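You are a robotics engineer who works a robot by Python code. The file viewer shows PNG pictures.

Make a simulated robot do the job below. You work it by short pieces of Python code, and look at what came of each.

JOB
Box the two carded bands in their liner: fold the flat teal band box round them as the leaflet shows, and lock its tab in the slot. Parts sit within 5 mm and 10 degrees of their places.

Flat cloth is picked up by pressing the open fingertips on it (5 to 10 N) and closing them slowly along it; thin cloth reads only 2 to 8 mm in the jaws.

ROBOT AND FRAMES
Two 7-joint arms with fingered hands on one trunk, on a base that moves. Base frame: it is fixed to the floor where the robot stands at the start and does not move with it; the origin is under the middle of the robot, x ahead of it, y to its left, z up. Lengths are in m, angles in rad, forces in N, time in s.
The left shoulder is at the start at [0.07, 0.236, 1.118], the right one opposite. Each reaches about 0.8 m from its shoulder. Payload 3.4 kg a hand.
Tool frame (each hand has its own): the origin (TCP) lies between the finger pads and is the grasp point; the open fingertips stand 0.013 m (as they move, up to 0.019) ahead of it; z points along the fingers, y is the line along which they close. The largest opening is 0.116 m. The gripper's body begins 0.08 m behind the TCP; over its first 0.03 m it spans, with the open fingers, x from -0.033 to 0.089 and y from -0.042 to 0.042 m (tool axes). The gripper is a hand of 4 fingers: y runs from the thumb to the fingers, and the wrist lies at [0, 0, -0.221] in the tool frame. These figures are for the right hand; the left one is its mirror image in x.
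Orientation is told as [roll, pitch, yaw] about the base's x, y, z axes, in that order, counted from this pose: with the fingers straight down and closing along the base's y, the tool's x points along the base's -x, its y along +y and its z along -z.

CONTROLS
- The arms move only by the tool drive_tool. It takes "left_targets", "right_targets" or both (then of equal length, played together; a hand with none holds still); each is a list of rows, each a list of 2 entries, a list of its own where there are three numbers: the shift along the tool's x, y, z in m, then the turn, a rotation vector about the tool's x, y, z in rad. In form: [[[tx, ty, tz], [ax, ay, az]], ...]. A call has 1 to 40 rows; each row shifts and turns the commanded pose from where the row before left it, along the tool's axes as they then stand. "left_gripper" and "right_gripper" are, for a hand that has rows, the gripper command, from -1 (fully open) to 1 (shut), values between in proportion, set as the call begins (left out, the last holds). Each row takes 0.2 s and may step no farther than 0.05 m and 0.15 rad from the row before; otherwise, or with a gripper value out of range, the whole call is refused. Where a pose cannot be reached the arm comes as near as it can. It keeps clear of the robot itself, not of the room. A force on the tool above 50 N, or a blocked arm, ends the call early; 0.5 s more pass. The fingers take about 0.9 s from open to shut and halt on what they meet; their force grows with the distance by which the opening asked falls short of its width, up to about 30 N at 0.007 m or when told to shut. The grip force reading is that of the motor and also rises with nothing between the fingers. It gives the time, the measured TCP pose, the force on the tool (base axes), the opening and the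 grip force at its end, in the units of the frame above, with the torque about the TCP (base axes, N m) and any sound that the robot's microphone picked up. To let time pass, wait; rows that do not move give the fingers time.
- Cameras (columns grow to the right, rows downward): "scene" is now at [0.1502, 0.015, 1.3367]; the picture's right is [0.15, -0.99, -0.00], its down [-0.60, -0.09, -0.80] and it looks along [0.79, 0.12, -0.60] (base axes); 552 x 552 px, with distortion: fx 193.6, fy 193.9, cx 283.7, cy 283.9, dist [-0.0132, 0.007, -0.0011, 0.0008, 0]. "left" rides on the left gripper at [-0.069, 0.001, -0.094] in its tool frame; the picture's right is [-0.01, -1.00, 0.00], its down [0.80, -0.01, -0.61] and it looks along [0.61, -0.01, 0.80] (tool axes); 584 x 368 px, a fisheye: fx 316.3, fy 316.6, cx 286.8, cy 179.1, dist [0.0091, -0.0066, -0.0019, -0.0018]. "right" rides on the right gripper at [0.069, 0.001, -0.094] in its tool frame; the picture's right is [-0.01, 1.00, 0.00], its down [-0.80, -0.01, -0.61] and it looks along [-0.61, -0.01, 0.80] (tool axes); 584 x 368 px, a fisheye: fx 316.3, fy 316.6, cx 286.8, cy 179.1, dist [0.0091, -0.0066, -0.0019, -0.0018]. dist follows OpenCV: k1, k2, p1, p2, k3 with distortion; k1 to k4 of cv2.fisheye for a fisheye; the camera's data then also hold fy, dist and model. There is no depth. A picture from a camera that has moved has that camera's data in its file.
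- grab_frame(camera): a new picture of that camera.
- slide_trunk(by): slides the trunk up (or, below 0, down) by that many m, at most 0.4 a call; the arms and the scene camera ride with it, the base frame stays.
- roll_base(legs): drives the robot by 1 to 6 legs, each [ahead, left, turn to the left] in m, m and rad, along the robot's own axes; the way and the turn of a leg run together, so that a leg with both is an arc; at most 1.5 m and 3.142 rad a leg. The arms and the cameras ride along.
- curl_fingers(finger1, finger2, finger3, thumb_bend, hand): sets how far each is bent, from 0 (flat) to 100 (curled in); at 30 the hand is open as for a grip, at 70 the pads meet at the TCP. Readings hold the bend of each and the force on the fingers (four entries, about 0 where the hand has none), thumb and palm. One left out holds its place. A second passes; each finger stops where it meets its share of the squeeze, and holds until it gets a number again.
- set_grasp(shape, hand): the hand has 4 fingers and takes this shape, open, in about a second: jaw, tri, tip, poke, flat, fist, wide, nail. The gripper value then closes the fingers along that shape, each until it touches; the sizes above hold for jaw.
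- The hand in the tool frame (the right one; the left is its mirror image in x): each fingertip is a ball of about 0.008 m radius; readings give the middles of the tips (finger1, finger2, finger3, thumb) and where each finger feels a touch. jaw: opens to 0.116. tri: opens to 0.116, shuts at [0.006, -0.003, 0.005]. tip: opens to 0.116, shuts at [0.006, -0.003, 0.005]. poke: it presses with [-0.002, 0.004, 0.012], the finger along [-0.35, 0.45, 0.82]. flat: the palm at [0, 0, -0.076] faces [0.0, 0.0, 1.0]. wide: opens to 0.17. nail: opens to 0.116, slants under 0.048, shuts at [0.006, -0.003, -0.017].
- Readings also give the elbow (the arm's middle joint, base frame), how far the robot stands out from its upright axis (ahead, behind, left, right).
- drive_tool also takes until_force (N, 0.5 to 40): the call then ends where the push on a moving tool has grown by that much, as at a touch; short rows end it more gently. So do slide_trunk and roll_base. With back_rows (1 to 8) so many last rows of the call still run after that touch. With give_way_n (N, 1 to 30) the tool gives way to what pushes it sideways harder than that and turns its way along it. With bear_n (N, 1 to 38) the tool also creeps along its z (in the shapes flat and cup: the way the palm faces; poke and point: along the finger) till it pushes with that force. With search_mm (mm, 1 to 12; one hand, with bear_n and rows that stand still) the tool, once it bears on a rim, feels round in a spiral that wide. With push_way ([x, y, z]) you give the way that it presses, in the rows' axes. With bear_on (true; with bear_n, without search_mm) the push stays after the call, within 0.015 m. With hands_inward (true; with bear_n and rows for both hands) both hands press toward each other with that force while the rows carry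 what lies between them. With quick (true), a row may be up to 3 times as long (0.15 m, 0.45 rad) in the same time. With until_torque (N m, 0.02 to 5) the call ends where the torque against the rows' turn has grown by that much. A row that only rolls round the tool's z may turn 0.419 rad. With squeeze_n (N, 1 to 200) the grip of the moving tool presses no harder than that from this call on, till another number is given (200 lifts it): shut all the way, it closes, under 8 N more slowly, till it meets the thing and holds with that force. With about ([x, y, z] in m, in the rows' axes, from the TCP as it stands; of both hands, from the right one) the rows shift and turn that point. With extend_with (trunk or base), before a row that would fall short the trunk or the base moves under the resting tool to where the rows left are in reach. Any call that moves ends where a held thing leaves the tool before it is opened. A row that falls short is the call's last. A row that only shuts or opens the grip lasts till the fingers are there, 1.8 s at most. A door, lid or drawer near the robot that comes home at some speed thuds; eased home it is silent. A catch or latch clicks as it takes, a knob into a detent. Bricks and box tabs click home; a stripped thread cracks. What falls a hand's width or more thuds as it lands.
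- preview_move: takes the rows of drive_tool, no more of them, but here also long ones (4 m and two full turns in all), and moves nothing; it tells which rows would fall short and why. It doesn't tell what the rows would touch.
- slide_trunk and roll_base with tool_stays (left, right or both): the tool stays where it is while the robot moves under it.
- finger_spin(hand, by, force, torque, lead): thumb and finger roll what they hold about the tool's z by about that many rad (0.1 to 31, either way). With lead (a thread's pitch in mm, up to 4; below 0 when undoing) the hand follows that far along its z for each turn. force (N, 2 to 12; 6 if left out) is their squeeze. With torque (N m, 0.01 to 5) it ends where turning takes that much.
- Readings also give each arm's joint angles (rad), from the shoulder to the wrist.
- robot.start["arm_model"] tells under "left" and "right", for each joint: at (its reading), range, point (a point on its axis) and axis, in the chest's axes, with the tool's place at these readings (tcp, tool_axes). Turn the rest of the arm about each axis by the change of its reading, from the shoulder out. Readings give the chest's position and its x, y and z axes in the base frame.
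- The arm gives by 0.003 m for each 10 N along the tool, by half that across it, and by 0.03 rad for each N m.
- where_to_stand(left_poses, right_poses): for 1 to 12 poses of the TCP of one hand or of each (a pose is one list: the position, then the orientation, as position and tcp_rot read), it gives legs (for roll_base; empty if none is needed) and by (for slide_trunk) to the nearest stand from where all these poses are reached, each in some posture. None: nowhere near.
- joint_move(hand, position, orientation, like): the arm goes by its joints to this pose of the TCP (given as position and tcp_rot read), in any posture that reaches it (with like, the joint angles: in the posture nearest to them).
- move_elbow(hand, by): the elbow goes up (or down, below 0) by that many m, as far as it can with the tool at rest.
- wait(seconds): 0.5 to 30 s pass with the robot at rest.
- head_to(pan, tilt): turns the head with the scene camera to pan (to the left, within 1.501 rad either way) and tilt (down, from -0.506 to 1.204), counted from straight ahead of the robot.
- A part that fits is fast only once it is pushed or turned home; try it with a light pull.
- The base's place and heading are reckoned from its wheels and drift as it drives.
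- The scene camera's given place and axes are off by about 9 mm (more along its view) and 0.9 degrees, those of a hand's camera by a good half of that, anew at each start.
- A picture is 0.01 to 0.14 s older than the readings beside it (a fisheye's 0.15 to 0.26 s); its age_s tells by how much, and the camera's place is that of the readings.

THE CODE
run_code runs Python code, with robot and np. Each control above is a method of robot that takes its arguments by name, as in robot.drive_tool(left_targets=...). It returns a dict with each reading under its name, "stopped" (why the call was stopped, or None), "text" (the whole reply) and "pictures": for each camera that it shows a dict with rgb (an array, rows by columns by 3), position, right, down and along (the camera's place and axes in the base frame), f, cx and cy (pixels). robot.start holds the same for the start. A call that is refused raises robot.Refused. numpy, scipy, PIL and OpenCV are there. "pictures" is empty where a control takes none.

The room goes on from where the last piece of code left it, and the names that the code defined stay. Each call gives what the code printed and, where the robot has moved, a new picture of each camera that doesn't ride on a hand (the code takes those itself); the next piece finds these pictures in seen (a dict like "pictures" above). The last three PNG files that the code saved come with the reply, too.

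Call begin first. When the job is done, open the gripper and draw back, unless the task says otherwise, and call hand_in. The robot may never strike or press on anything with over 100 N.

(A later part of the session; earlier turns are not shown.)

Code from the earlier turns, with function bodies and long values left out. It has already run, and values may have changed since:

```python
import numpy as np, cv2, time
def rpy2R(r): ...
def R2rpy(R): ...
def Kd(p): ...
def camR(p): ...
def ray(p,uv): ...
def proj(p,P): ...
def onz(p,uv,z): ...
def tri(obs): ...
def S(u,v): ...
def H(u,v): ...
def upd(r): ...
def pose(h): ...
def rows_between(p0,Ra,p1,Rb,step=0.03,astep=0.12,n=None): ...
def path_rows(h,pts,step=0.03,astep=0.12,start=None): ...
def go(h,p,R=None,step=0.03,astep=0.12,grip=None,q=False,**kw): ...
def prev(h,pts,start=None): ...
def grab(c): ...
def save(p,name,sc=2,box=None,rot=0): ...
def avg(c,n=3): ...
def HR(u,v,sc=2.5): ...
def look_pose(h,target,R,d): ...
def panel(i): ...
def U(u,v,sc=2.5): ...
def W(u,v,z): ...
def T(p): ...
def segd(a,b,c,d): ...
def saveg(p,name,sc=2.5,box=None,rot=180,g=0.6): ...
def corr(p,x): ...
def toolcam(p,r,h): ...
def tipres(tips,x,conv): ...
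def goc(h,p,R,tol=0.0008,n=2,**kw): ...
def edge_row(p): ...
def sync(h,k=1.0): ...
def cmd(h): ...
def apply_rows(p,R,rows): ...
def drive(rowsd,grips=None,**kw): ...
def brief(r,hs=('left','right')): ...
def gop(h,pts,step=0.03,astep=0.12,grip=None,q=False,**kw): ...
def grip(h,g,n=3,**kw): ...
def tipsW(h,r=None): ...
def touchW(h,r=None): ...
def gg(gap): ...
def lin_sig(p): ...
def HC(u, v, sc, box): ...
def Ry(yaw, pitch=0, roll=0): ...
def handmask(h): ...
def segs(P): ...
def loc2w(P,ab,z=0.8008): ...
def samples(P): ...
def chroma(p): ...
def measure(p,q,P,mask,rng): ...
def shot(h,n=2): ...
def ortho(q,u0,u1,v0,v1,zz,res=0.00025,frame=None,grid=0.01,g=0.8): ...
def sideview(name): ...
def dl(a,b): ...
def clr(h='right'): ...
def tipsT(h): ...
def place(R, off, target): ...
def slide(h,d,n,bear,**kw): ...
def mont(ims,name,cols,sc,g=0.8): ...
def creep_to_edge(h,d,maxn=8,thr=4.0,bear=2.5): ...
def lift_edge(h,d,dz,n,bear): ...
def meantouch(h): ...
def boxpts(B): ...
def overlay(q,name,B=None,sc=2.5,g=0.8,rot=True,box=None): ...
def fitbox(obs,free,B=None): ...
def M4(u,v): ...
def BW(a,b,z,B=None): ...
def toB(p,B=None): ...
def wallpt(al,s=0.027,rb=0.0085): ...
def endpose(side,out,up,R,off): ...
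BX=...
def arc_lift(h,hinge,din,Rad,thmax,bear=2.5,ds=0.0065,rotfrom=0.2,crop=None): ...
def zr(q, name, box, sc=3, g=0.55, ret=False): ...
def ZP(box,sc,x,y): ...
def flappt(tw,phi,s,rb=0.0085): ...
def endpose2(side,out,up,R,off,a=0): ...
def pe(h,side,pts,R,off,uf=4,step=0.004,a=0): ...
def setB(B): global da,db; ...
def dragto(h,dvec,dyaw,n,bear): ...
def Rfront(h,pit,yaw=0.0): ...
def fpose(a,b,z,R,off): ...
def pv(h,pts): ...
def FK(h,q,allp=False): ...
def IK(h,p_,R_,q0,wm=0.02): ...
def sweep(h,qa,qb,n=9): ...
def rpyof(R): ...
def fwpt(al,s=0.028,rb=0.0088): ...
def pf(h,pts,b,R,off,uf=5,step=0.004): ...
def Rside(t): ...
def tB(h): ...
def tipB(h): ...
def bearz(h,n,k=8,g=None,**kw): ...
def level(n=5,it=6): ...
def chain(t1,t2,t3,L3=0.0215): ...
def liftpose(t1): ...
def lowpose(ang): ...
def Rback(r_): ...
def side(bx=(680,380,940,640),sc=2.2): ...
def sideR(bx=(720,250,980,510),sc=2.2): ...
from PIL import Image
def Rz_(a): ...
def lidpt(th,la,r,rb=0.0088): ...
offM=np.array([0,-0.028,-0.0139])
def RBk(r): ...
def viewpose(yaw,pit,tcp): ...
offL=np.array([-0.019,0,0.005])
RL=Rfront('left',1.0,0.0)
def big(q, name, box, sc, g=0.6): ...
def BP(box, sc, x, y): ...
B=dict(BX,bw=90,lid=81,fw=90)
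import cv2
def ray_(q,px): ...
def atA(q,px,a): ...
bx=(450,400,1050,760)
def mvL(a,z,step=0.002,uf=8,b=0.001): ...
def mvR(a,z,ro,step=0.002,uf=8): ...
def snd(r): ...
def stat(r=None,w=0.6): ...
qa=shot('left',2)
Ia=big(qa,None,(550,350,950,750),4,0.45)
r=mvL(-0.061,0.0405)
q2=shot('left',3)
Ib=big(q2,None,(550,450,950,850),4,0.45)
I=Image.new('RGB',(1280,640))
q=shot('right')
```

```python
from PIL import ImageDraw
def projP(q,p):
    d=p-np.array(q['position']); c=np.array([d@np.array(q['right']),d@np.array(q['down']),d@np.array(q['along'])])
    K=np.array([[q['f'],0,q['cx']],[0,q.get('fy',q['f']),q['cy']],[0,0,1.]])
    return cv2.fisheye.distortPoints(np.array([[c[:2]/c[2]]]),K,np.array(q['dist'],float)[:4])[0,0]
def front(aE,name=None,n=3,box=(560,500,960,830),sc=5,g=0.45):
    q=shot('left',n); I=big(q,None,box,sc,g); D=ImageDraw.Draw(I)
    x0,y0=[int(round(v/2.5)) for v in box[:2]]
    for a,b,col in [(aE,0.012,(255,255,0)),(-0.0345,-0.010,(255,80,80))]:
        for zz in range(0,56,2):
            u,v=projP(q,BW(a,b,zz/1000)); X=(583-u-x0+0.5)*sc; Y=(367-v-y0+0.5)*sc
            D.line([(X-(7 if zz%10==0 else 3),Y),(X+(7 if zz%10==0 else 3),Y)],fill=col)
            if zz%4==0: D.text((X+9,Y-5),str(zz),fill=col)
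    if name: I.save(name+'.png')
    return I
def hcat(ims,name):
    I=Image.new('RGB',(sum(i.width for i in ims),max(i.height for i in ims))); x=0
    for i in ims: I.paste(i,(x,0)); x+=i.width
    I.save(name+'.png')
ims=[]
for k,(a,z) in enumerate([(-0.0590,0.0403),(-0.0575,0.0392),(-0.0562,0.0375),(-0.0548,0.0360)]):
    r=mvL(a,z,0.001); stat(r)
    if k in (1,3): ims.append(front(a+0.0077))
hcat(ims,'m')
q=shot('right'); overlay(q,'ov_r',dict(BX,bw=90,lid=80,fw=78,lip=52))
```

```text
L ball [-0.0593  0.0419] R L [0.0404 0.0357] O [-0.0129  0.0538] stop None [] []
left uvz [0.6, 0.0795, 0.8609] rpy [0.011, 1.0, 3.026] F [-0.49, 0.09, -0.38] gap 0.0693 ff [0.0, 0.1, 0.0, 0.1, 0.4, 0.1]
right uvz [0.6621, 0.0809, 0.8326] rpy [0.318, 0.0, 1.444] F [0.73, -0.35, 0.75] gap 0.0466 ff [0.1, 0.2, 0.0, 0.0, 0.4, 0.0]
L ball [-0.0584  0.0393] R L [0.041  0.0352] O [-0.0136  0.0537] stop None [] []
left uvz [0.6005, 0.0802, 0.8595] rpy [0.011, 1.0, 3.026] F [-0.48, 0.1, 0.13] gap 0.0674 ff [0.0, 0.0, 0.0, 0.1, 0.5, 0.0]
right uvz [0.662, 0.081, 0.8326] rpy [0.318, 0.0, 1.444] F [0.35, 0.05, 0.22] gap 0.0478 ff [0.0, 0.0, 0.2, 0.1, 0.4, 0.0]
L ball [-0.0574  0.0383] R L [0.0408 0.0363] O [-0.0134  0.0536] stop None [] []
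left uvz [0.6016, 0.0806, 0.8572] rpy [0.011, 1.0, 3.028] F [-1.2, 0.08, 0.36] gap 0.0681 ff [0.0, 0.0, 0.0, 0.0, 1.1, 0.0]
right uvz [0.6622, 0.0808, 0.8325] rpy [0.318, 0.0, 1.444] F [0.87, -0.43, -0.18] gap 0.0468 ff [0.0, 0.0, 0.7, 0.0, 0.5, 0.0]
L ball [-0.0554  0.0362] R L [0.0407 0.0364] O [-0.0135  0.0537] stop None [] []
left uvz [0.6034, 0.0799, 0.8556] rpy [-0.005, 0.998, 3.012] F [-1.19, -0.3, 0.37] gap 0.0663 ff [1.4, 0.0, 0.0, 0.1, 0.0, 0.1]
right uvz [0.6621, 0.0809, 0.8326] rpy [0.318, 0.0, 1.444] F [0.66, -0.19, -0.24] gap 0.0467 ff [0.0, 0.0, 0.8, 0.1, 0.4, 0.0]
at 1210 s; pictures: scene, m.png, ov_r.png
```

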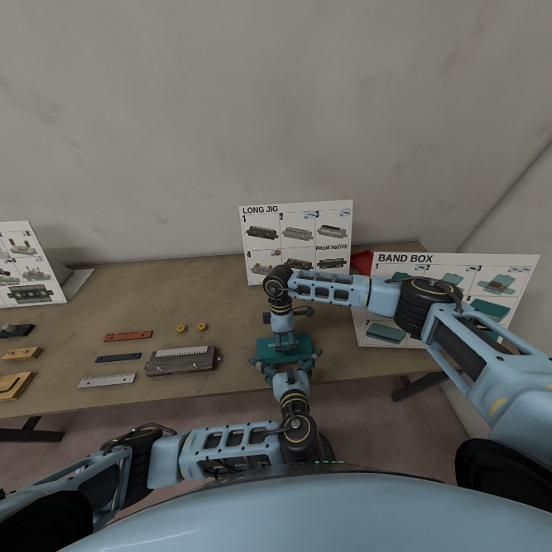

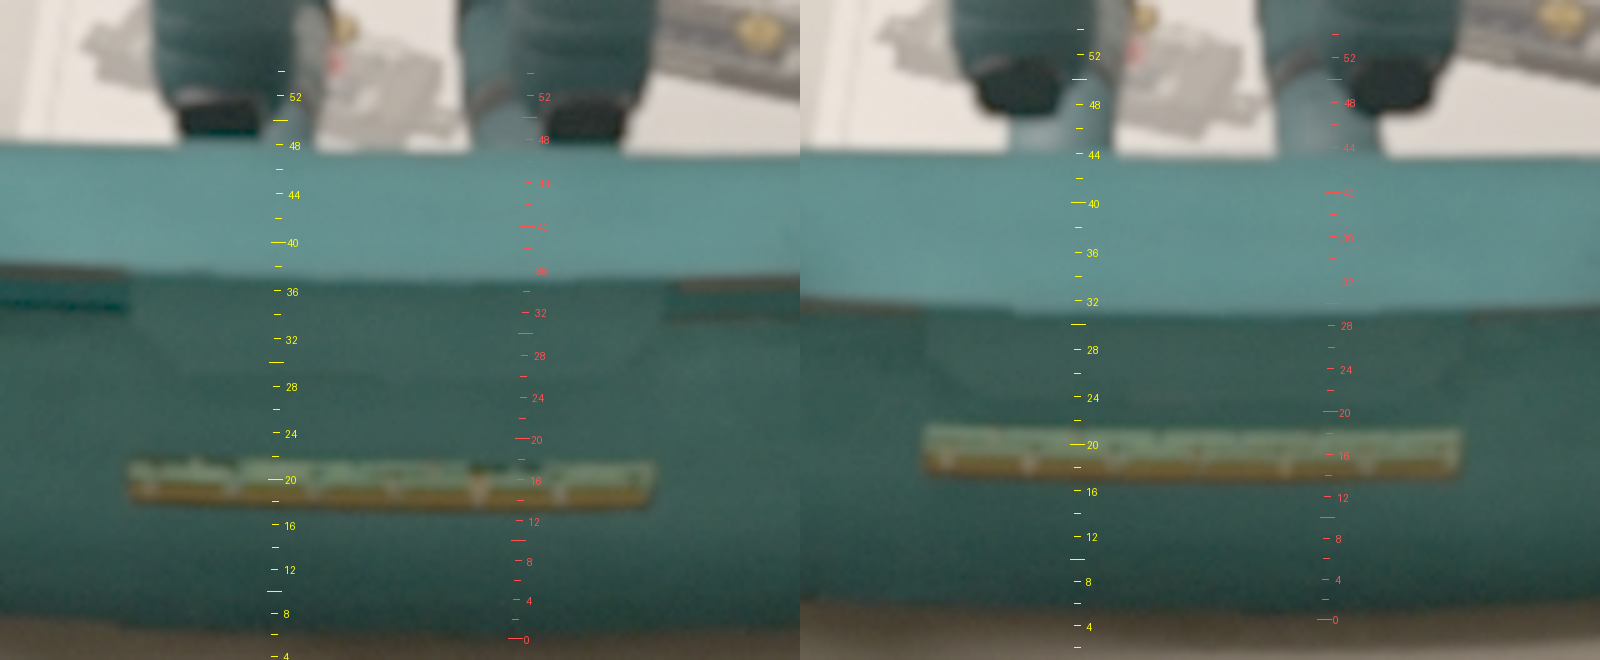

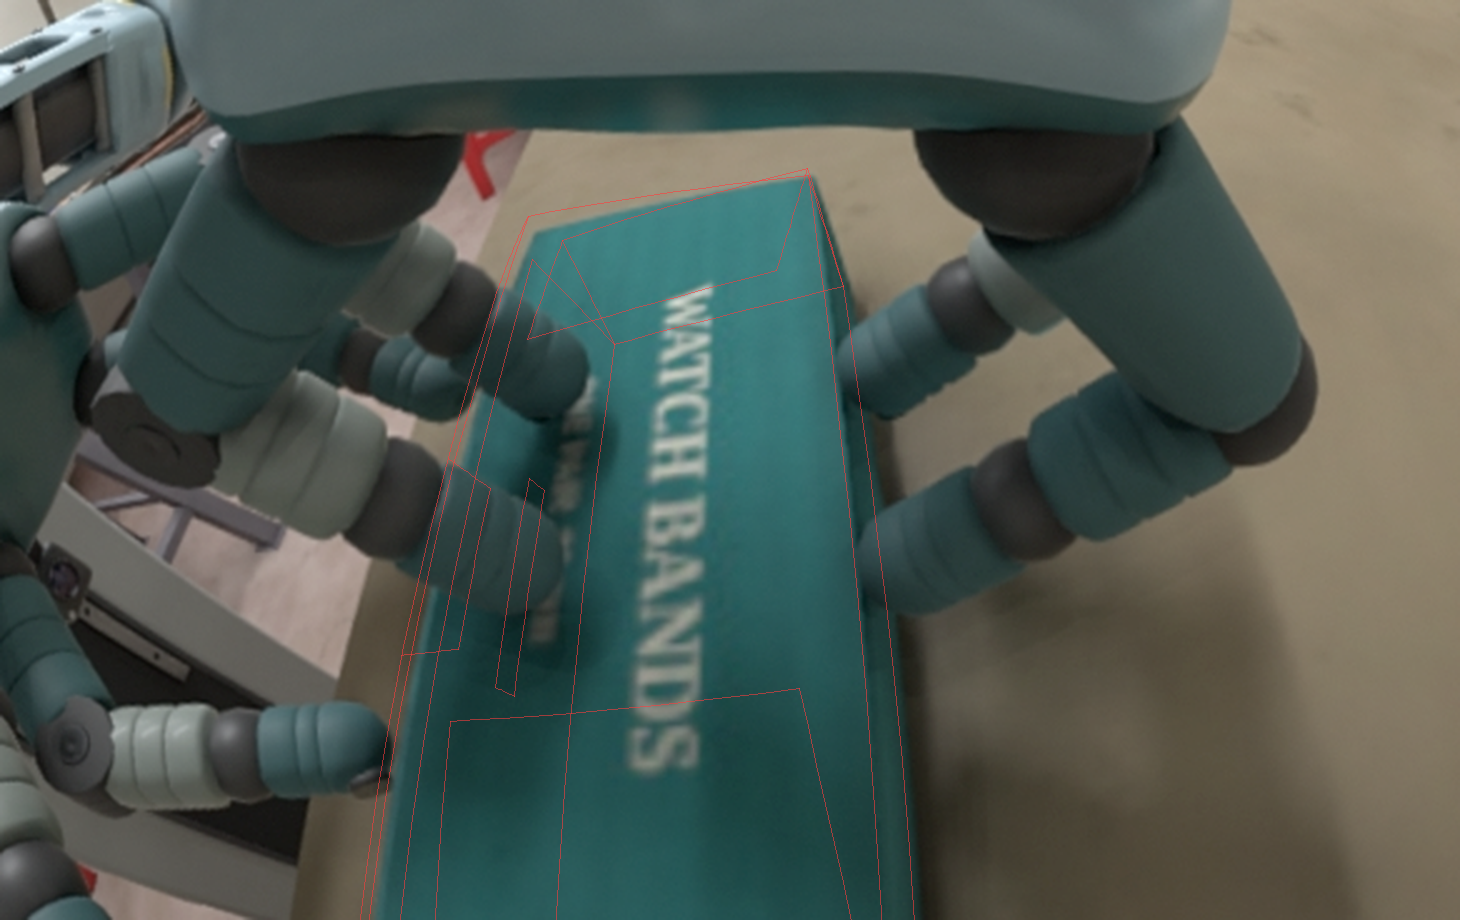

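```python
r=mvL(-0.060,0.039,0.002); r=mvL(-0.066,0.038,0.002)
for i in range(2):
    r=robot.curl_fingers(finger1=36,thumb_bend=36,hand='left'); upd(r)
stat(r)
print(np.round(tipB('left'),4))
I=front(-0.050,'m')
q=shot('right'); overlay(q,'ov_r',dict(BX,bw=90,lid=80,fw=70,lip=38))
```

```text
L ball [-0.0651  0.0361] R L [0.0407 0.0364] O [-0.0129  0.0538] stop None [] []
left uvz [0.5937, 0.0795, 0.8553] rpy [-0.007, 0.998, 3.012] F [-0.05, -0.23, -0.14] gap 0.099 ff [0.1, 0.0, 0.0, 0.0, 0.0, 0.0]
right uvz [0.6621, 0.0809, 0.8326] rpy [0.318, 0.0, 1.444] F [0.69, -0.29, -0.15] gap 0.0462 ff [0.1, 0.1, 0.1, 0.0, 0.3, 0.0]
[[-0.0651 -0.0566  0.0357]
 [-0.0575 -0.0906  0.0761]
 [-0.0577  0.0924  0.0769]
 [-0.0652  0.0578  0.0365]]
at 1216 s; pictures: scene, m.png, ov_r.png
```

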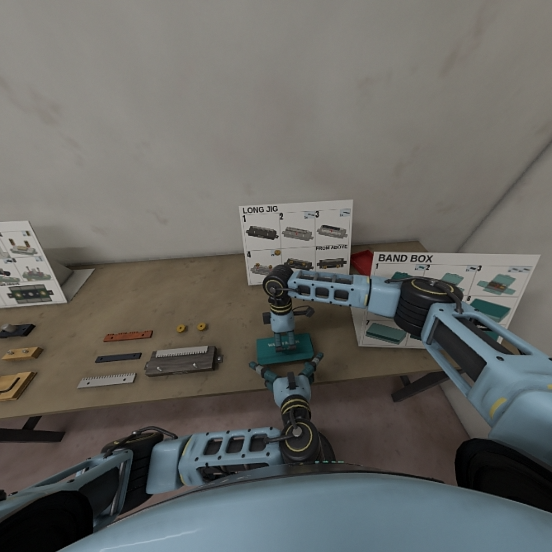

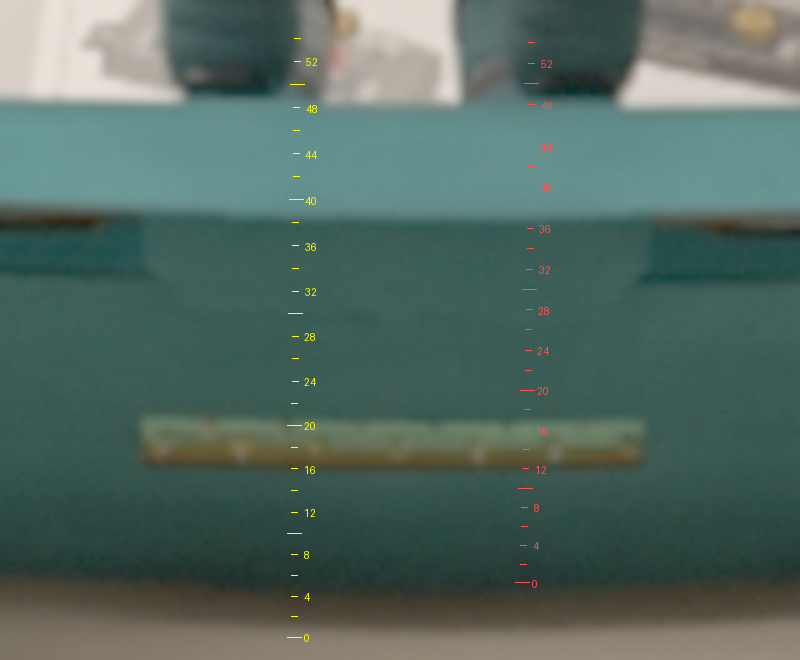

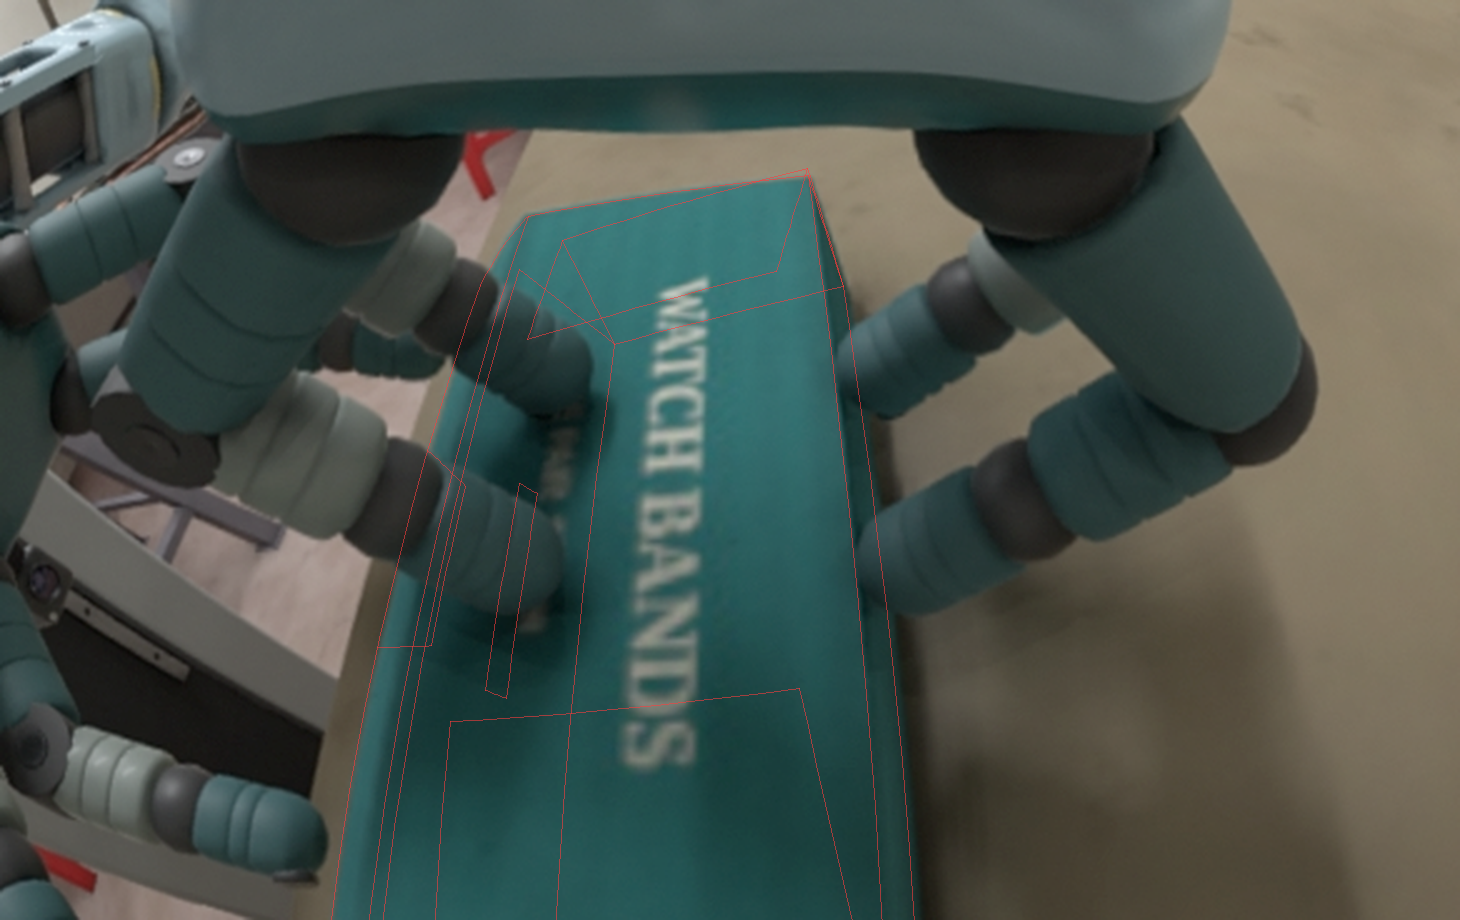

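```python
ims=[]
for k,(a,z) in enumerate([(-0.0590,0.0375),(-0.0575,0.0363),(-0.056,0.035),(-0.0545,0.0338),(-0.053,0.0328)]):
    r=mvL(a,z,0.001); stat(r)
    if k in (2,4): ims.append(front(a+0.007))
hcat(ims,'m')
q=shot('right'); overlay(q,'ov_r',dict(BX,bw=90,lid=80,fw=78,lip=58))
```

```text
L ball [-0.0593  0.0394] R L [0.0407 0.0364] O [-0.0129  0.0538] stop None [] []
left uvz [0.5995, 0.0801, 0.8586] rpy [-0.006, 0.999, 3.012] F [-0.29, -0.08, -0.01] gap 0.099 ff [0.0, 0.0, 0.0, 0.0, 0.1, 0.0]
right uvz [0.6621, 0.0809, 0.8326] rpy [0.318, 0.0, 1.444] F [0.53, -0.03, 0.0] gap 0.0462 ff [0.0, 0.2, 0.2, 0.0, 0.2, 0.0]
L ball [-0.0574  0.0369] R L [0.0407 0.0364] O [-0.0129  0.0538] stop None [] []
left uvz [0.6014, 0.0796, 0.8561] rpy [-0.006, 0.999, 3.012] F [0.24, 0.07, 0.29] gap 0.099 ff [0.1, 0.0, 0.0, 0.0, 0.0, 0.0]
right uvz [0.6621, 0.0809, 0.8326] rpy [0.318, 0.0, 1.444] F [0.23, -0.2, 0.14] gap 0.0461 ff [0.0, 0.2, 0.2, 0.0, 0.2, 0.0]
L ball [-0.0559  0.0351] R L [0.0407 0.0364] O [-0.0129  0.0538] stop None [] []
left uvz [0.6032, 0.0803, 0.8546] rpy [0.009, 0.997, 3.019] F [-0.17, -0.25, 0.02] gap 0.0994 ff [0.0, 0.0, 0.0, 0.0, 0.2, 0.0]
right uvz [0.6621, 0.0809, 0.8326] rpy [0.318, 0.0, 1.444] F [0.56, 0.17, -0.19] gap 0.0461 ff [0.1, 0.2, 0.2, 0.0, 0.2, 0.0]
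L ball [-0.0543  0.0326] R L [0.0406 0.0366] O [-0.0129  0.054 ] stop None [] []
left uvz [0.6048, 0.0796, 0.8521] rpy [0.009, 0.997, 3.019] F [-0.87, 0.15, -0.32] gap 0.0994 ff [0.3, 0.1, 0.0, 0.0, 0.8, 0.0]
right uvz [0.662, 0.081, 0.8328] rpy [0.318, 0.0, 1.444] F [0.79, 0.11, 0.28] gap 0.0463 ff [0.1, 0.9, 0.2, 0.0, 0.3, 0.0]
STOPPED: stopped in row 2 (left hand): the held thing left the tool; the commanded pose is now the 
left uvz [0.6036, 0.0814, 0.8531] rpy [0.01, 0.997, 3.021] F [-1.2, 0.0, 0.1] gap 0.1002 ff [0.4, 0.0, 0.1, 0.1, 0.0, 0.1]
L ball [-0.0535  0.0326] R L [0.0407 0.0367] O [-0.0129  0.0541] stop None [] []
left uvz [0.6056, 0.0787, 0.8522] rpy [0.01, 0.996, 3.02] F [-0.75, 0.27, -0.3] gap 0.0995 ff [0.7, 0.0, 0.0, 0.1, 0.5, 0.1]
right uvz [0.6621, 0.0809, 0.8329] rpy [0.318, -0.001, 1.444] F [1.01, -0.06, 0.75] gap 0.0463 ff [0.1, 1.3, 0.3, 0.1, 0.3, 0.0]
at 1226 s; pictures: scene, m.png, ov_r.png
```

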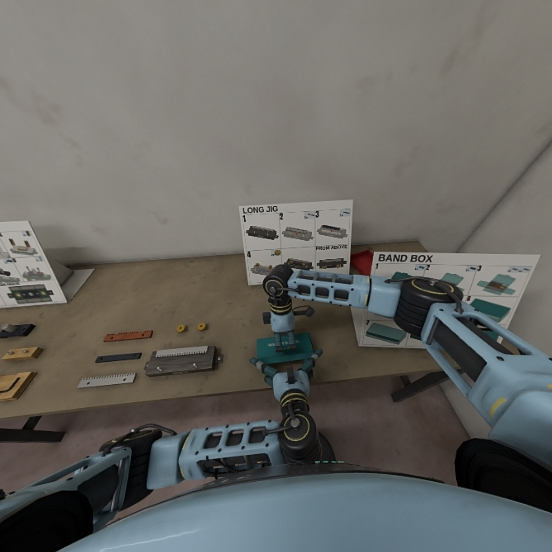

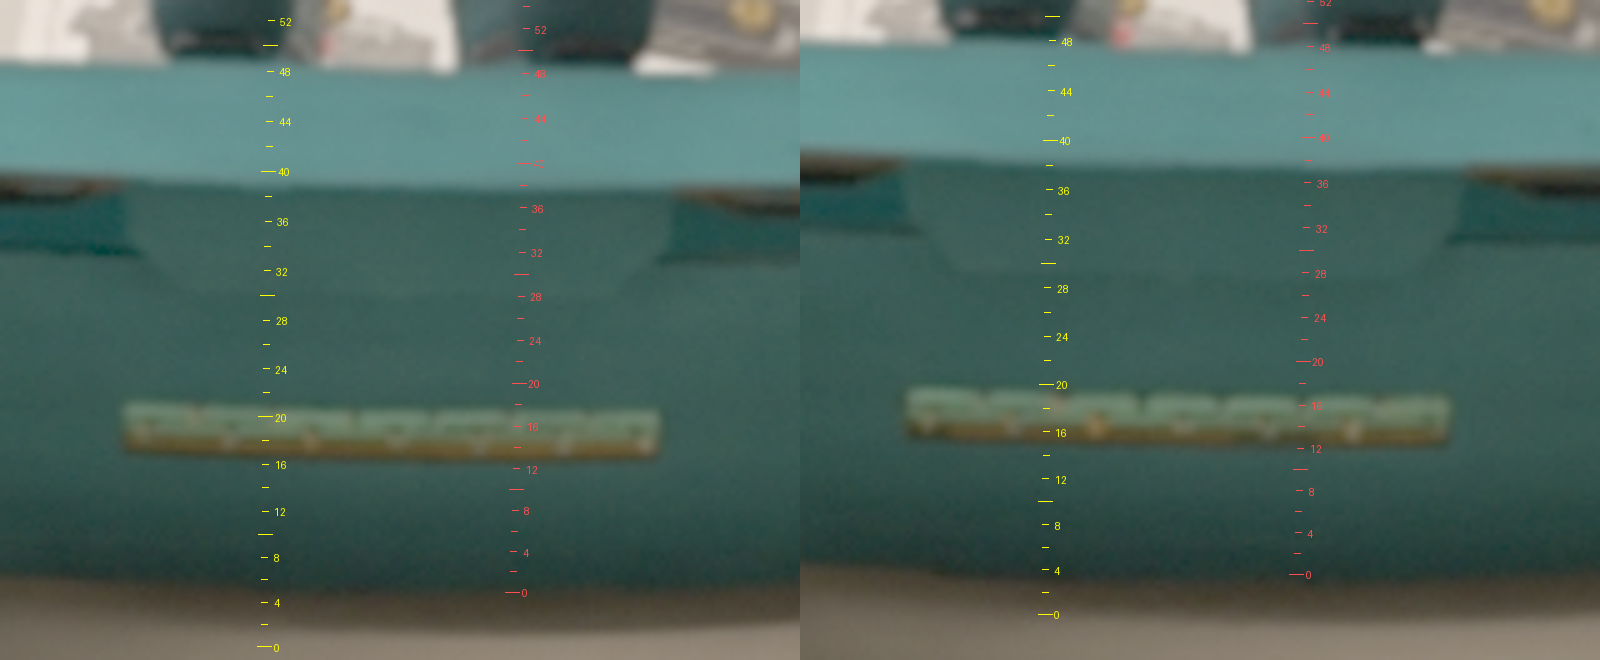

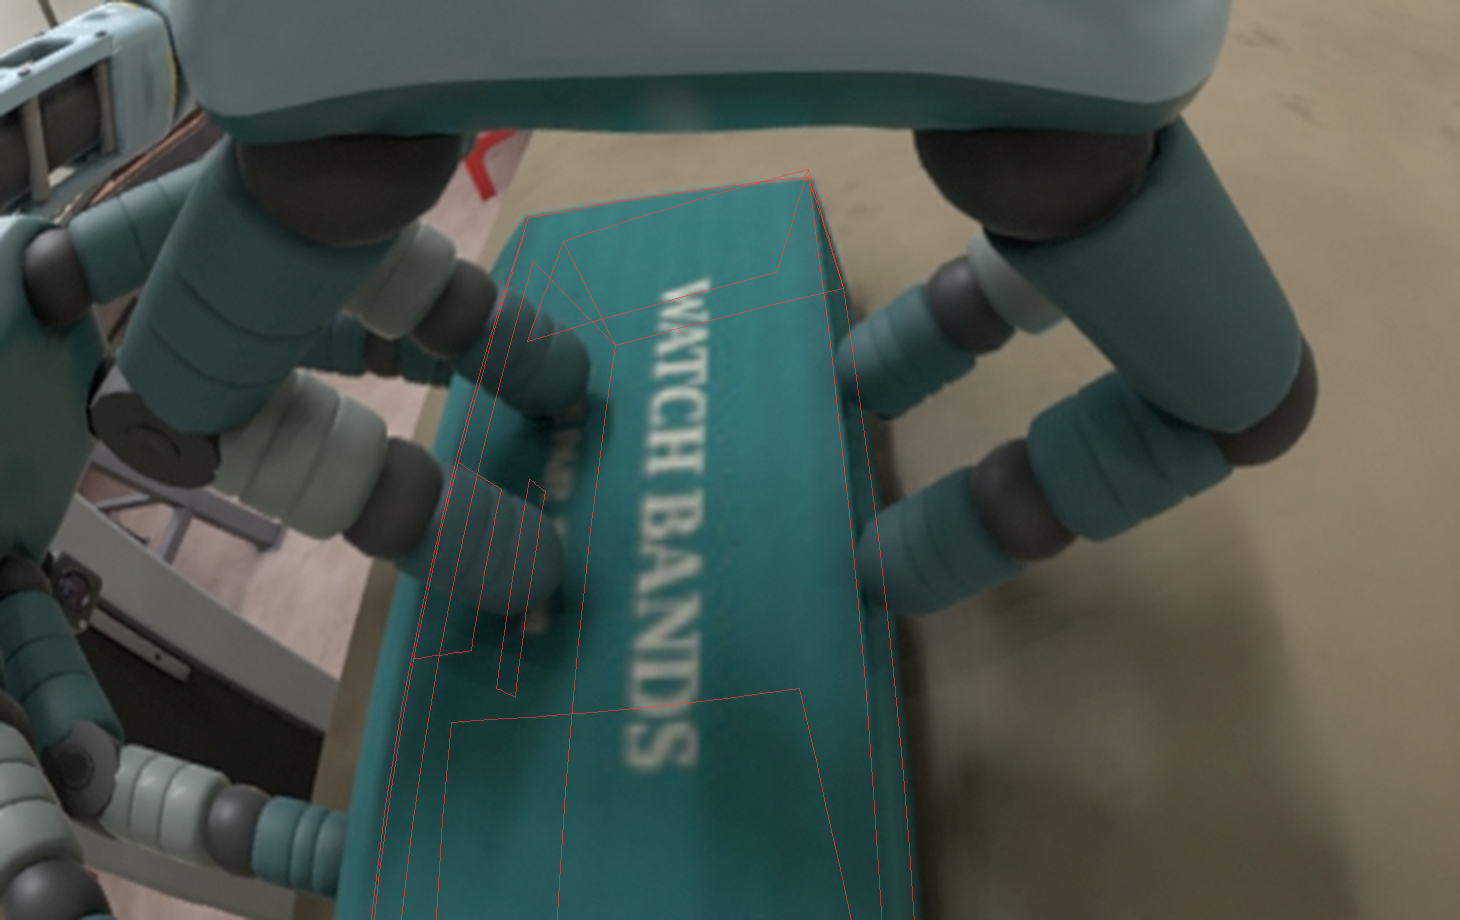

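```python
r=mvL(-0.063,0.033,0.002); r=mvL(-0.063,0.042,0.002); r=mvL(-0.060,0.039,0.001); stat(r)
ims=[]
for k,(a,z) in enumerate([(-0.0575,0.0388),(-0.056,0.0382),(-0.0545,0.0372),(-0.053,0.036)]):
    r=mvL(a,z,0.001); stat(r)
    if k in (1,3): ims.append(front(a+0.007))
hcat(ims,'m')
q=shot('right'); overlay(q,'ov_r',dict(BX,bw=90,lid=80,fw=78,lip=50))
```

```text
L ball [-0.0606  0.0376] R L [0.0407 0.0365] O [-0.0126  0.0537] stop None [] []
left uvz [0.5985, 0.0796, 0.8577] rpy [0.002, 1.001, 3.017] F [0.04, -0.21, -0.1] gap 0.1001 ff [0.0, 0.0, 0.0, 0.1, 0.1, 0.0]
right uvz [0.6621, 0.0809, 0.8327] rpy [0.318, 0.0, 1.444] F [0.88, -0.1, 0.21] gap 0.0459 ff [0.0, 0.2, 0.3, 0.0, 0.2, 0.1]
L ball [-0.0575  0.0388] R L [0.0405 0.0365] O [-0.0127  0.0537] stop None [] []
left uvz [0.6008, 0.0819, 0.858] rpy [0.002, 1.001, 3.018] F [-0.69, 0.15, -0.22] gap 0.0997 ff [0.0, 0.0, 0.0, 0.0, 0.7, 0.0]
right uvz [0.662, 0.081, 0.8327] rpy [0.318, 0.0, 1.444] F [0.38, 0.12, 0.26] gap 0.0459 ff [0.1, 0.0, 0.3, 0.1, 0.2, 0.0]
L ball [-0.0548  0.0376] R L [0.0407 0.0365] O [-0.0126  0.0537] stop None [] []
left uvz [0.6038, 0.08, 0.8579] rpy [0.0, 1.0, 3.017] F [-0.76, 0.2, 0.29] gap 0.0999 ff [0.3, 0.0, 0.0, 0.0, 0.9, 0.0]
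right uvz [0.6621, 0.0809, 0.8327] rpy [0.318, 0.0, 1.444] F [1.01, -0.05, 0.09] gap 0.0459 ff [0.1, 0.0, 0.4, 0.1, 0.5, 0.0]
L ball [-0.0544  0.0385] R L [0.0406 0.0362] O [-0.0126  0.054 ] stop None [] []
left uvz [0.6047, 0.0787, 0.8568] rpy [0.001, 1.002, 3.017] F [-0.73, 0.23, 0.52] gap 0.0985 ff [0.1, 0.1, 0.0, 0.0, 0.2, 0.1]
right uvz [0.6621, 0.0809, 0.833] rpy [0.318, 0.0, 1.444] F [0.59, -0.26, 0.43] gap 0.0468 ff [0.0, 0.1, 0.3, 0.0, 0.3, 0.0]
L ball [-0.0527  0.0363] R L [0.0404 0.0369] O [-0.0125  0.054 ] stop None [] []
left uvz [0.6061, 0.0792, 0.855] rpy [0.001, 1.002, 3.015] F [-0.25, 0.15, 0.78] gap 0.0995 ff [0.1, 0.1, 0.0, 0.0, 0.1, 0.1]
right uvz [0.6622, 0.0809, 0.833] rpy [0.318, 0.0, 1.444] F [0.59, 0.01, -0.03] gap 0.0459 ff [0.1, 0.0, 0.2, 0.0, 0.2, 0.0]
at 1237 s; pictures: scene, m.png, ov_r.png
```

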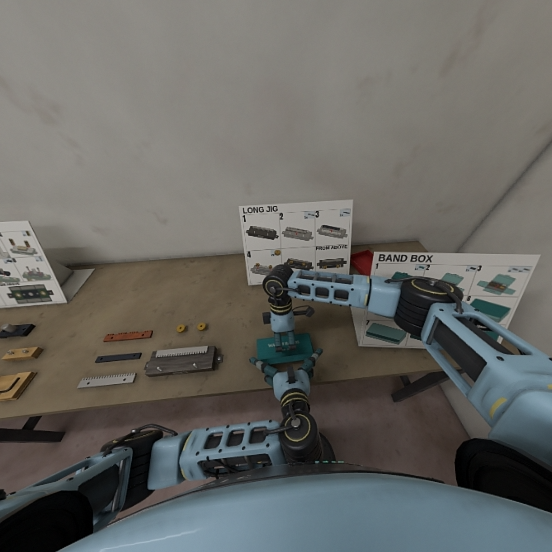

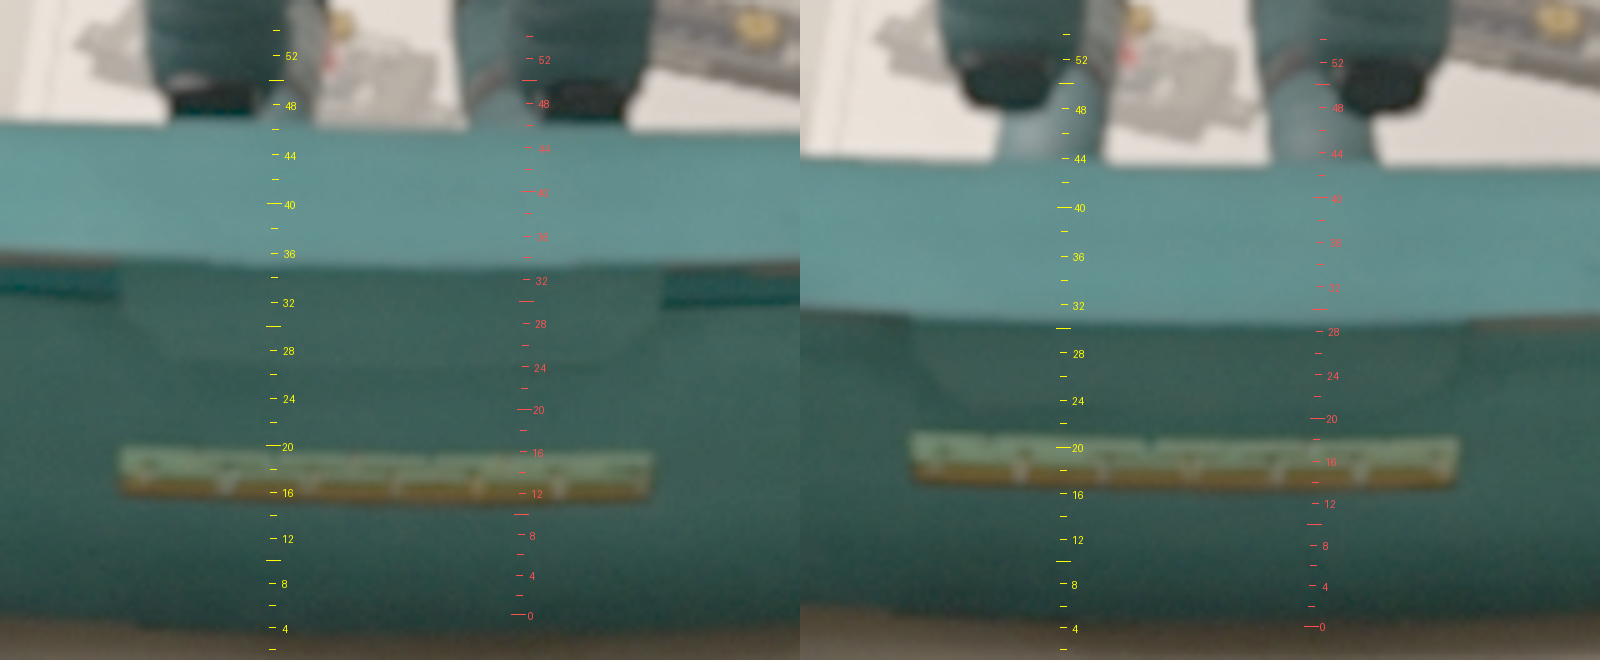

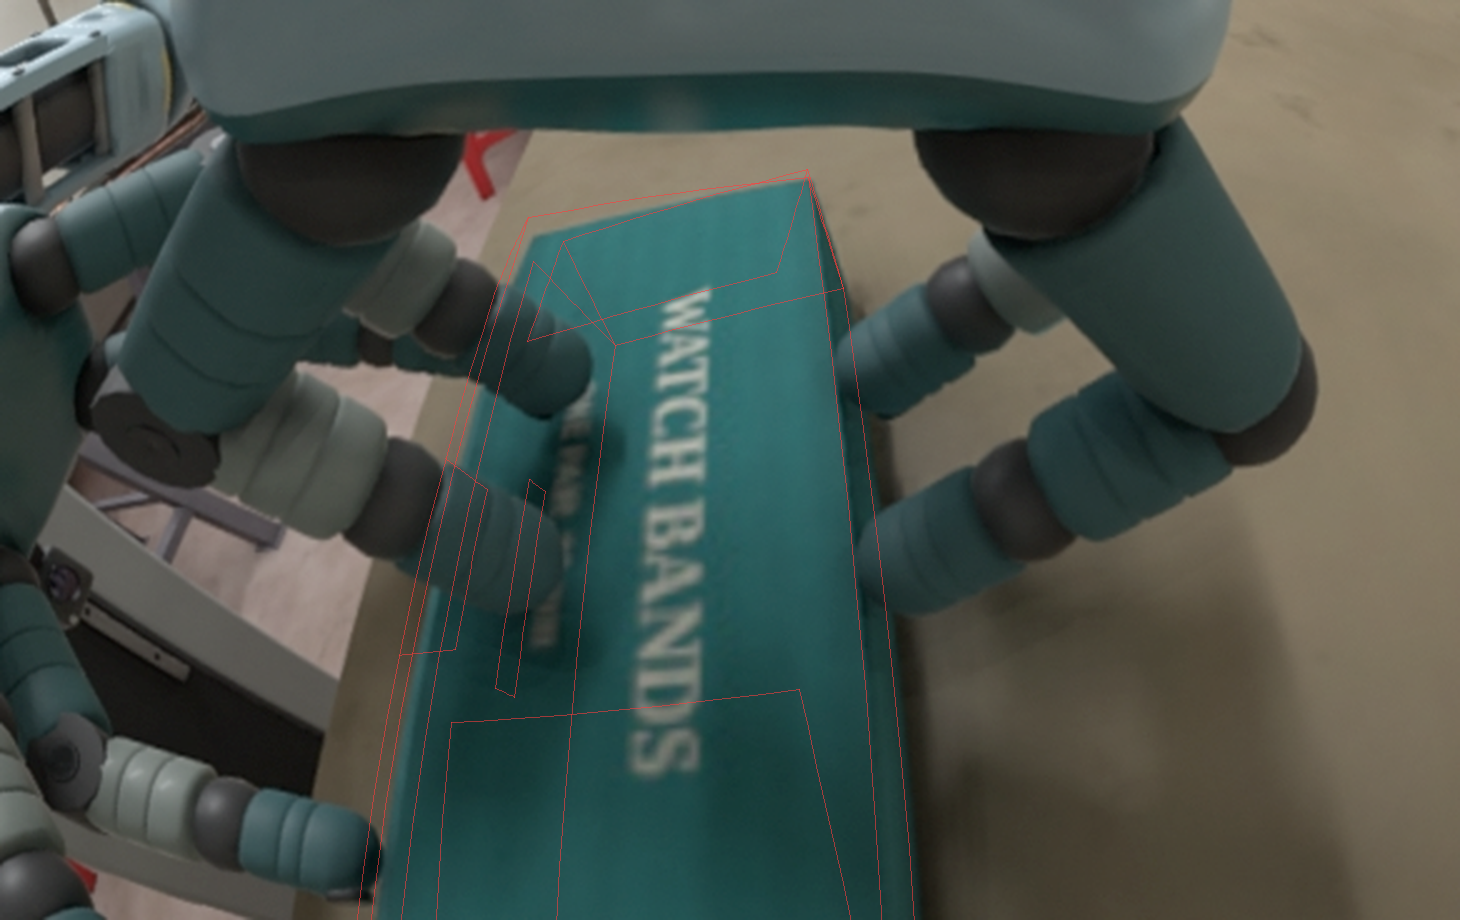

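```python
r=mvR(0.0402,0.0355,0.27); r=mvR(0.0402,0.0355,0.225); stat(r)
ims=[]
for k,(a,z) in enumerate([(-0.053,0.0325),(-0.0528,0.0295),(-0.0523,0.0272)]):
    r=mvL(a,z,0.001); stat(r)
    if k in (1,2): ims.append(front(a+0.007,box=(560,470,960,800)))
hcat(ims,'m')
q=shot('right'); overlay(q,'ov_r',dict(BX,bw=90,lid=87,fw=84,lip=55))
```

```text
L ball [-0.0531  0.0362] R L [0.0389 0.0377] O [-0.0154  0.0498] stop None [] []
left uvz [0.6059, 0.0791, 0.8551] rpy [0.001, 1.002, 3.015] F [-0.06, -0.06, 0.47] gap 0.1002 ff [0.3, 0.0, 0.0, 0.0, 0.2, 0.0]
right uvz [0.6612, 0.082, 0.8309] rpy [0.223, -0.002, 1.443] F [0.25, -0.08, 0.91] gap 0.0465 ff [1.1, 0.1, 0.1, 0.0, 0.2, 0.0]
L ball [-0.0545  0.0344] R L [0.0387 0.0382] O [-0.0156  0.0503] stop None [] []
left uvz [0.604, 0.0805, 0.8531] rpy [0.003, 0.999, 3.021] F [-2.04, 0.32, 2.88] gap 0.0996 ff [1.5, 0.1, 0.0, 0.0, 1.8, 0.0]
right uvz [0.661, 0.0819, 0.8314] rpy [0.223, -0.002, 1.443] F [1.33, -0.39, 1.57] gap 0.0464 ff [1.7, 0.0, 0.5, 0.1, 0.3, 0.0]
STOPPED: stopped in row 4 (left hand): the held thing left the tool; the commanded pose is now the 
left uvz [0.6044, 0.0799, 0.853] rpy [0.012, 0.994, 3.024] F [0.4, 0.1, -1.3] gap 0.1014 ff [0.1, 0.1, 0.1, 0.1, 0.7, 0.1]
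L ball [-0.0528  0.0297] R L [0.0406 0.039 ] O [-0.0133  0.051 ] stop None [] []
left uvz [0.6056, 0.0816, 0.8493] rpy [-0.006, 1.003, 3.011] F [-2.14, 0.46, 0.12] gap 0.1003 ff [2.1, 0.1, 0.0, 0.1, 0.0, 0.0]
right uvz [0.6629, 0.0821, 0.832] rpy [0.223, -0.002, 1.443] F [1.99, -0.3, 1.05] gap 0.0465 ff [0.7, 0.0, 0.8, 0.0, 0.9, 0.0]
L ball [-0.0516  0.0277] R L [0.0405 0.0388] O [-0.0134  0.0508] stop None [] []
left uvz [0.6064, 0.0803, 0.8474] rpy [-0.003, 1.001, 3.013] F [-1.83, 0.62, 1.41] gap 0.1003 ff [2.3, 0.1, 0.1, 0.1, 0.0, 0.1]
right uvz [0.6628, 0.0821, 0.8318] rpy [0.222, -0.002, 1.443] F [1.93, 0.26, 0.42] gap 0.0464 ff [0.0, 0.1, 0.8, 0.0, 0.7, 0.1]
at 1248 s; pictures: scene, m.png, ov_r.png
```

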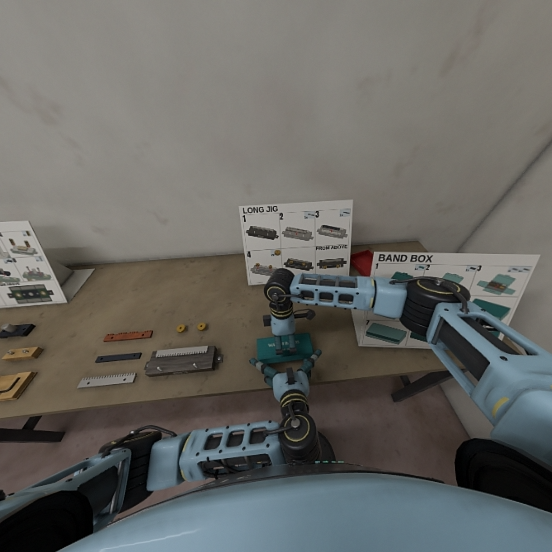

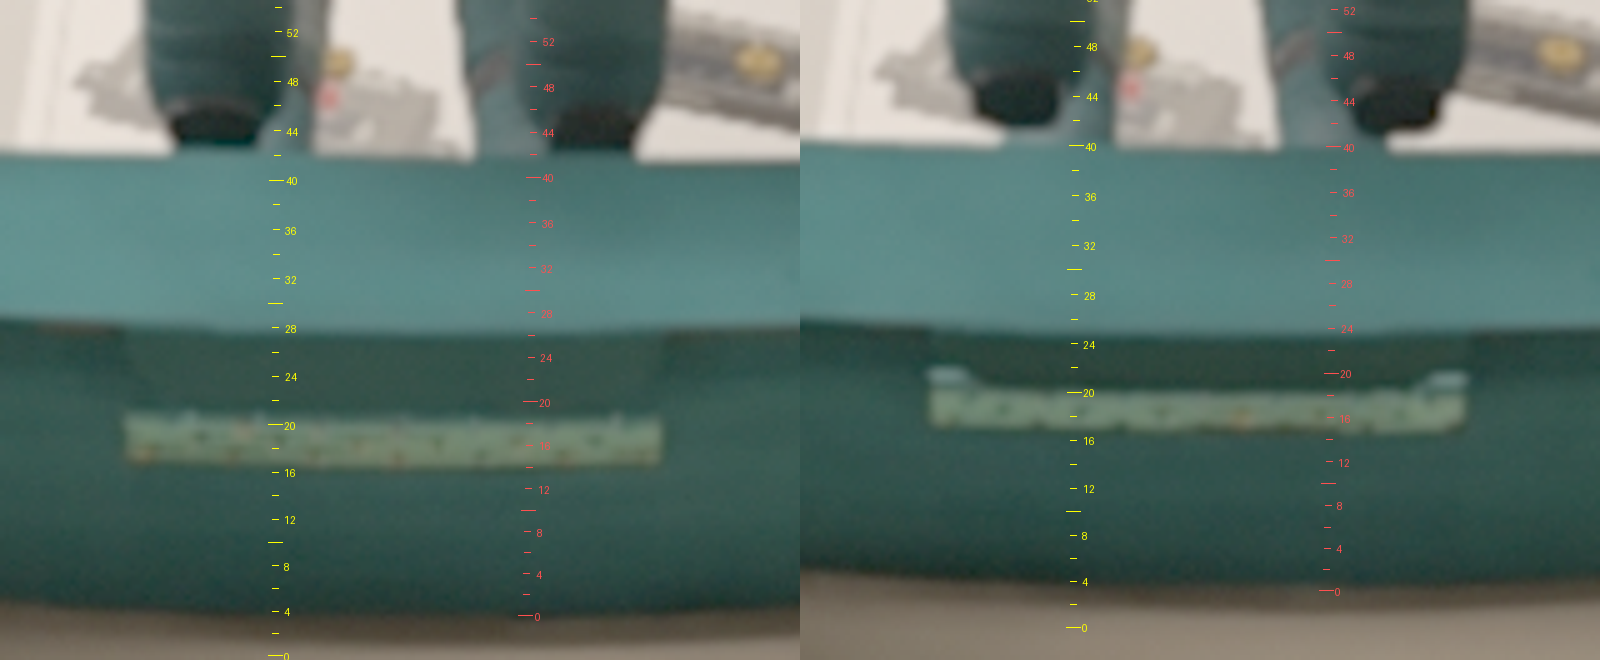

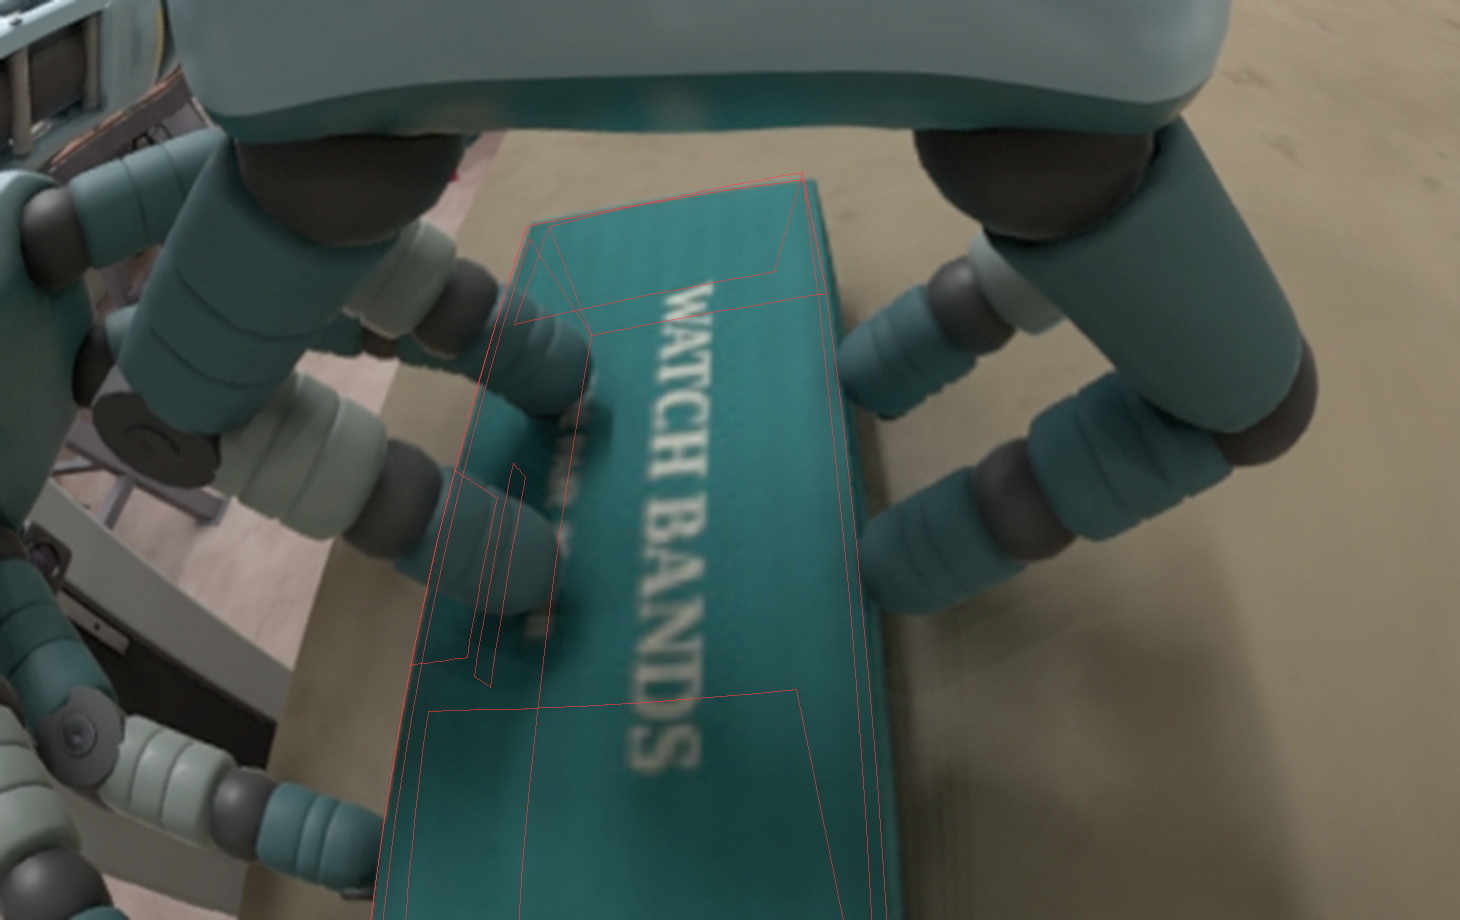

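```python
r=mvR(0.0402,0.0350,0.225,0.001); stat(r)
ims=[front(-0.045,box=(560,470,960,800))]
r=mvL(-0.0500,0.0255,0.001); stat(r)
ims.append(front(-0.043,box=(560,470,960,800)))
hcat(ims,'m')
```

```text
L ball [-0.0514  0.0276] R L [0.041  0.0381] O [-0.0134  0.0506] stop None [] []
left uvz [0.6065, 0.0804, 0.8474] rpy [-0.004, 1.005, 3.011] F [-1.88, 0.41, 0.82] gap 0.1003 ff [2.1, 0.1, 0.0, 0.0, 0.0, 0.0]
right uvz [0.6628, 0.0821, 0.8316] rpy [0.225, -0.003, 1.442] F [1.94, -0.3, -0.19] gap 0.0467 ff [0.0, 0.0, 0.9, 0.0, 0.8, 0.0]
L ball [-0.0503  0.0253] R L [0.0407 0.0384] O [-0.0133  0.0506] stop None [] []
left uvz [0.6078, 0.0797, 0.8451] rpy [-0.002, 1.003, 3.01] F [-2.36, -0.14, 0.54] gap 0.1006 ff [2.1, 0.0, 0.0, 0.0, 0.1, 0.0]
right uvz [0.6629, 0.0823, 0.8316] rpy [0.225, -0.003, 1.442] F [2.25, 0.85, -0.1] gap 0.0464 ff [0.0, 0.0, 0.5, 0.1, 1.4, 0.1]
at 1251 s; pictures: scene, m.png
```

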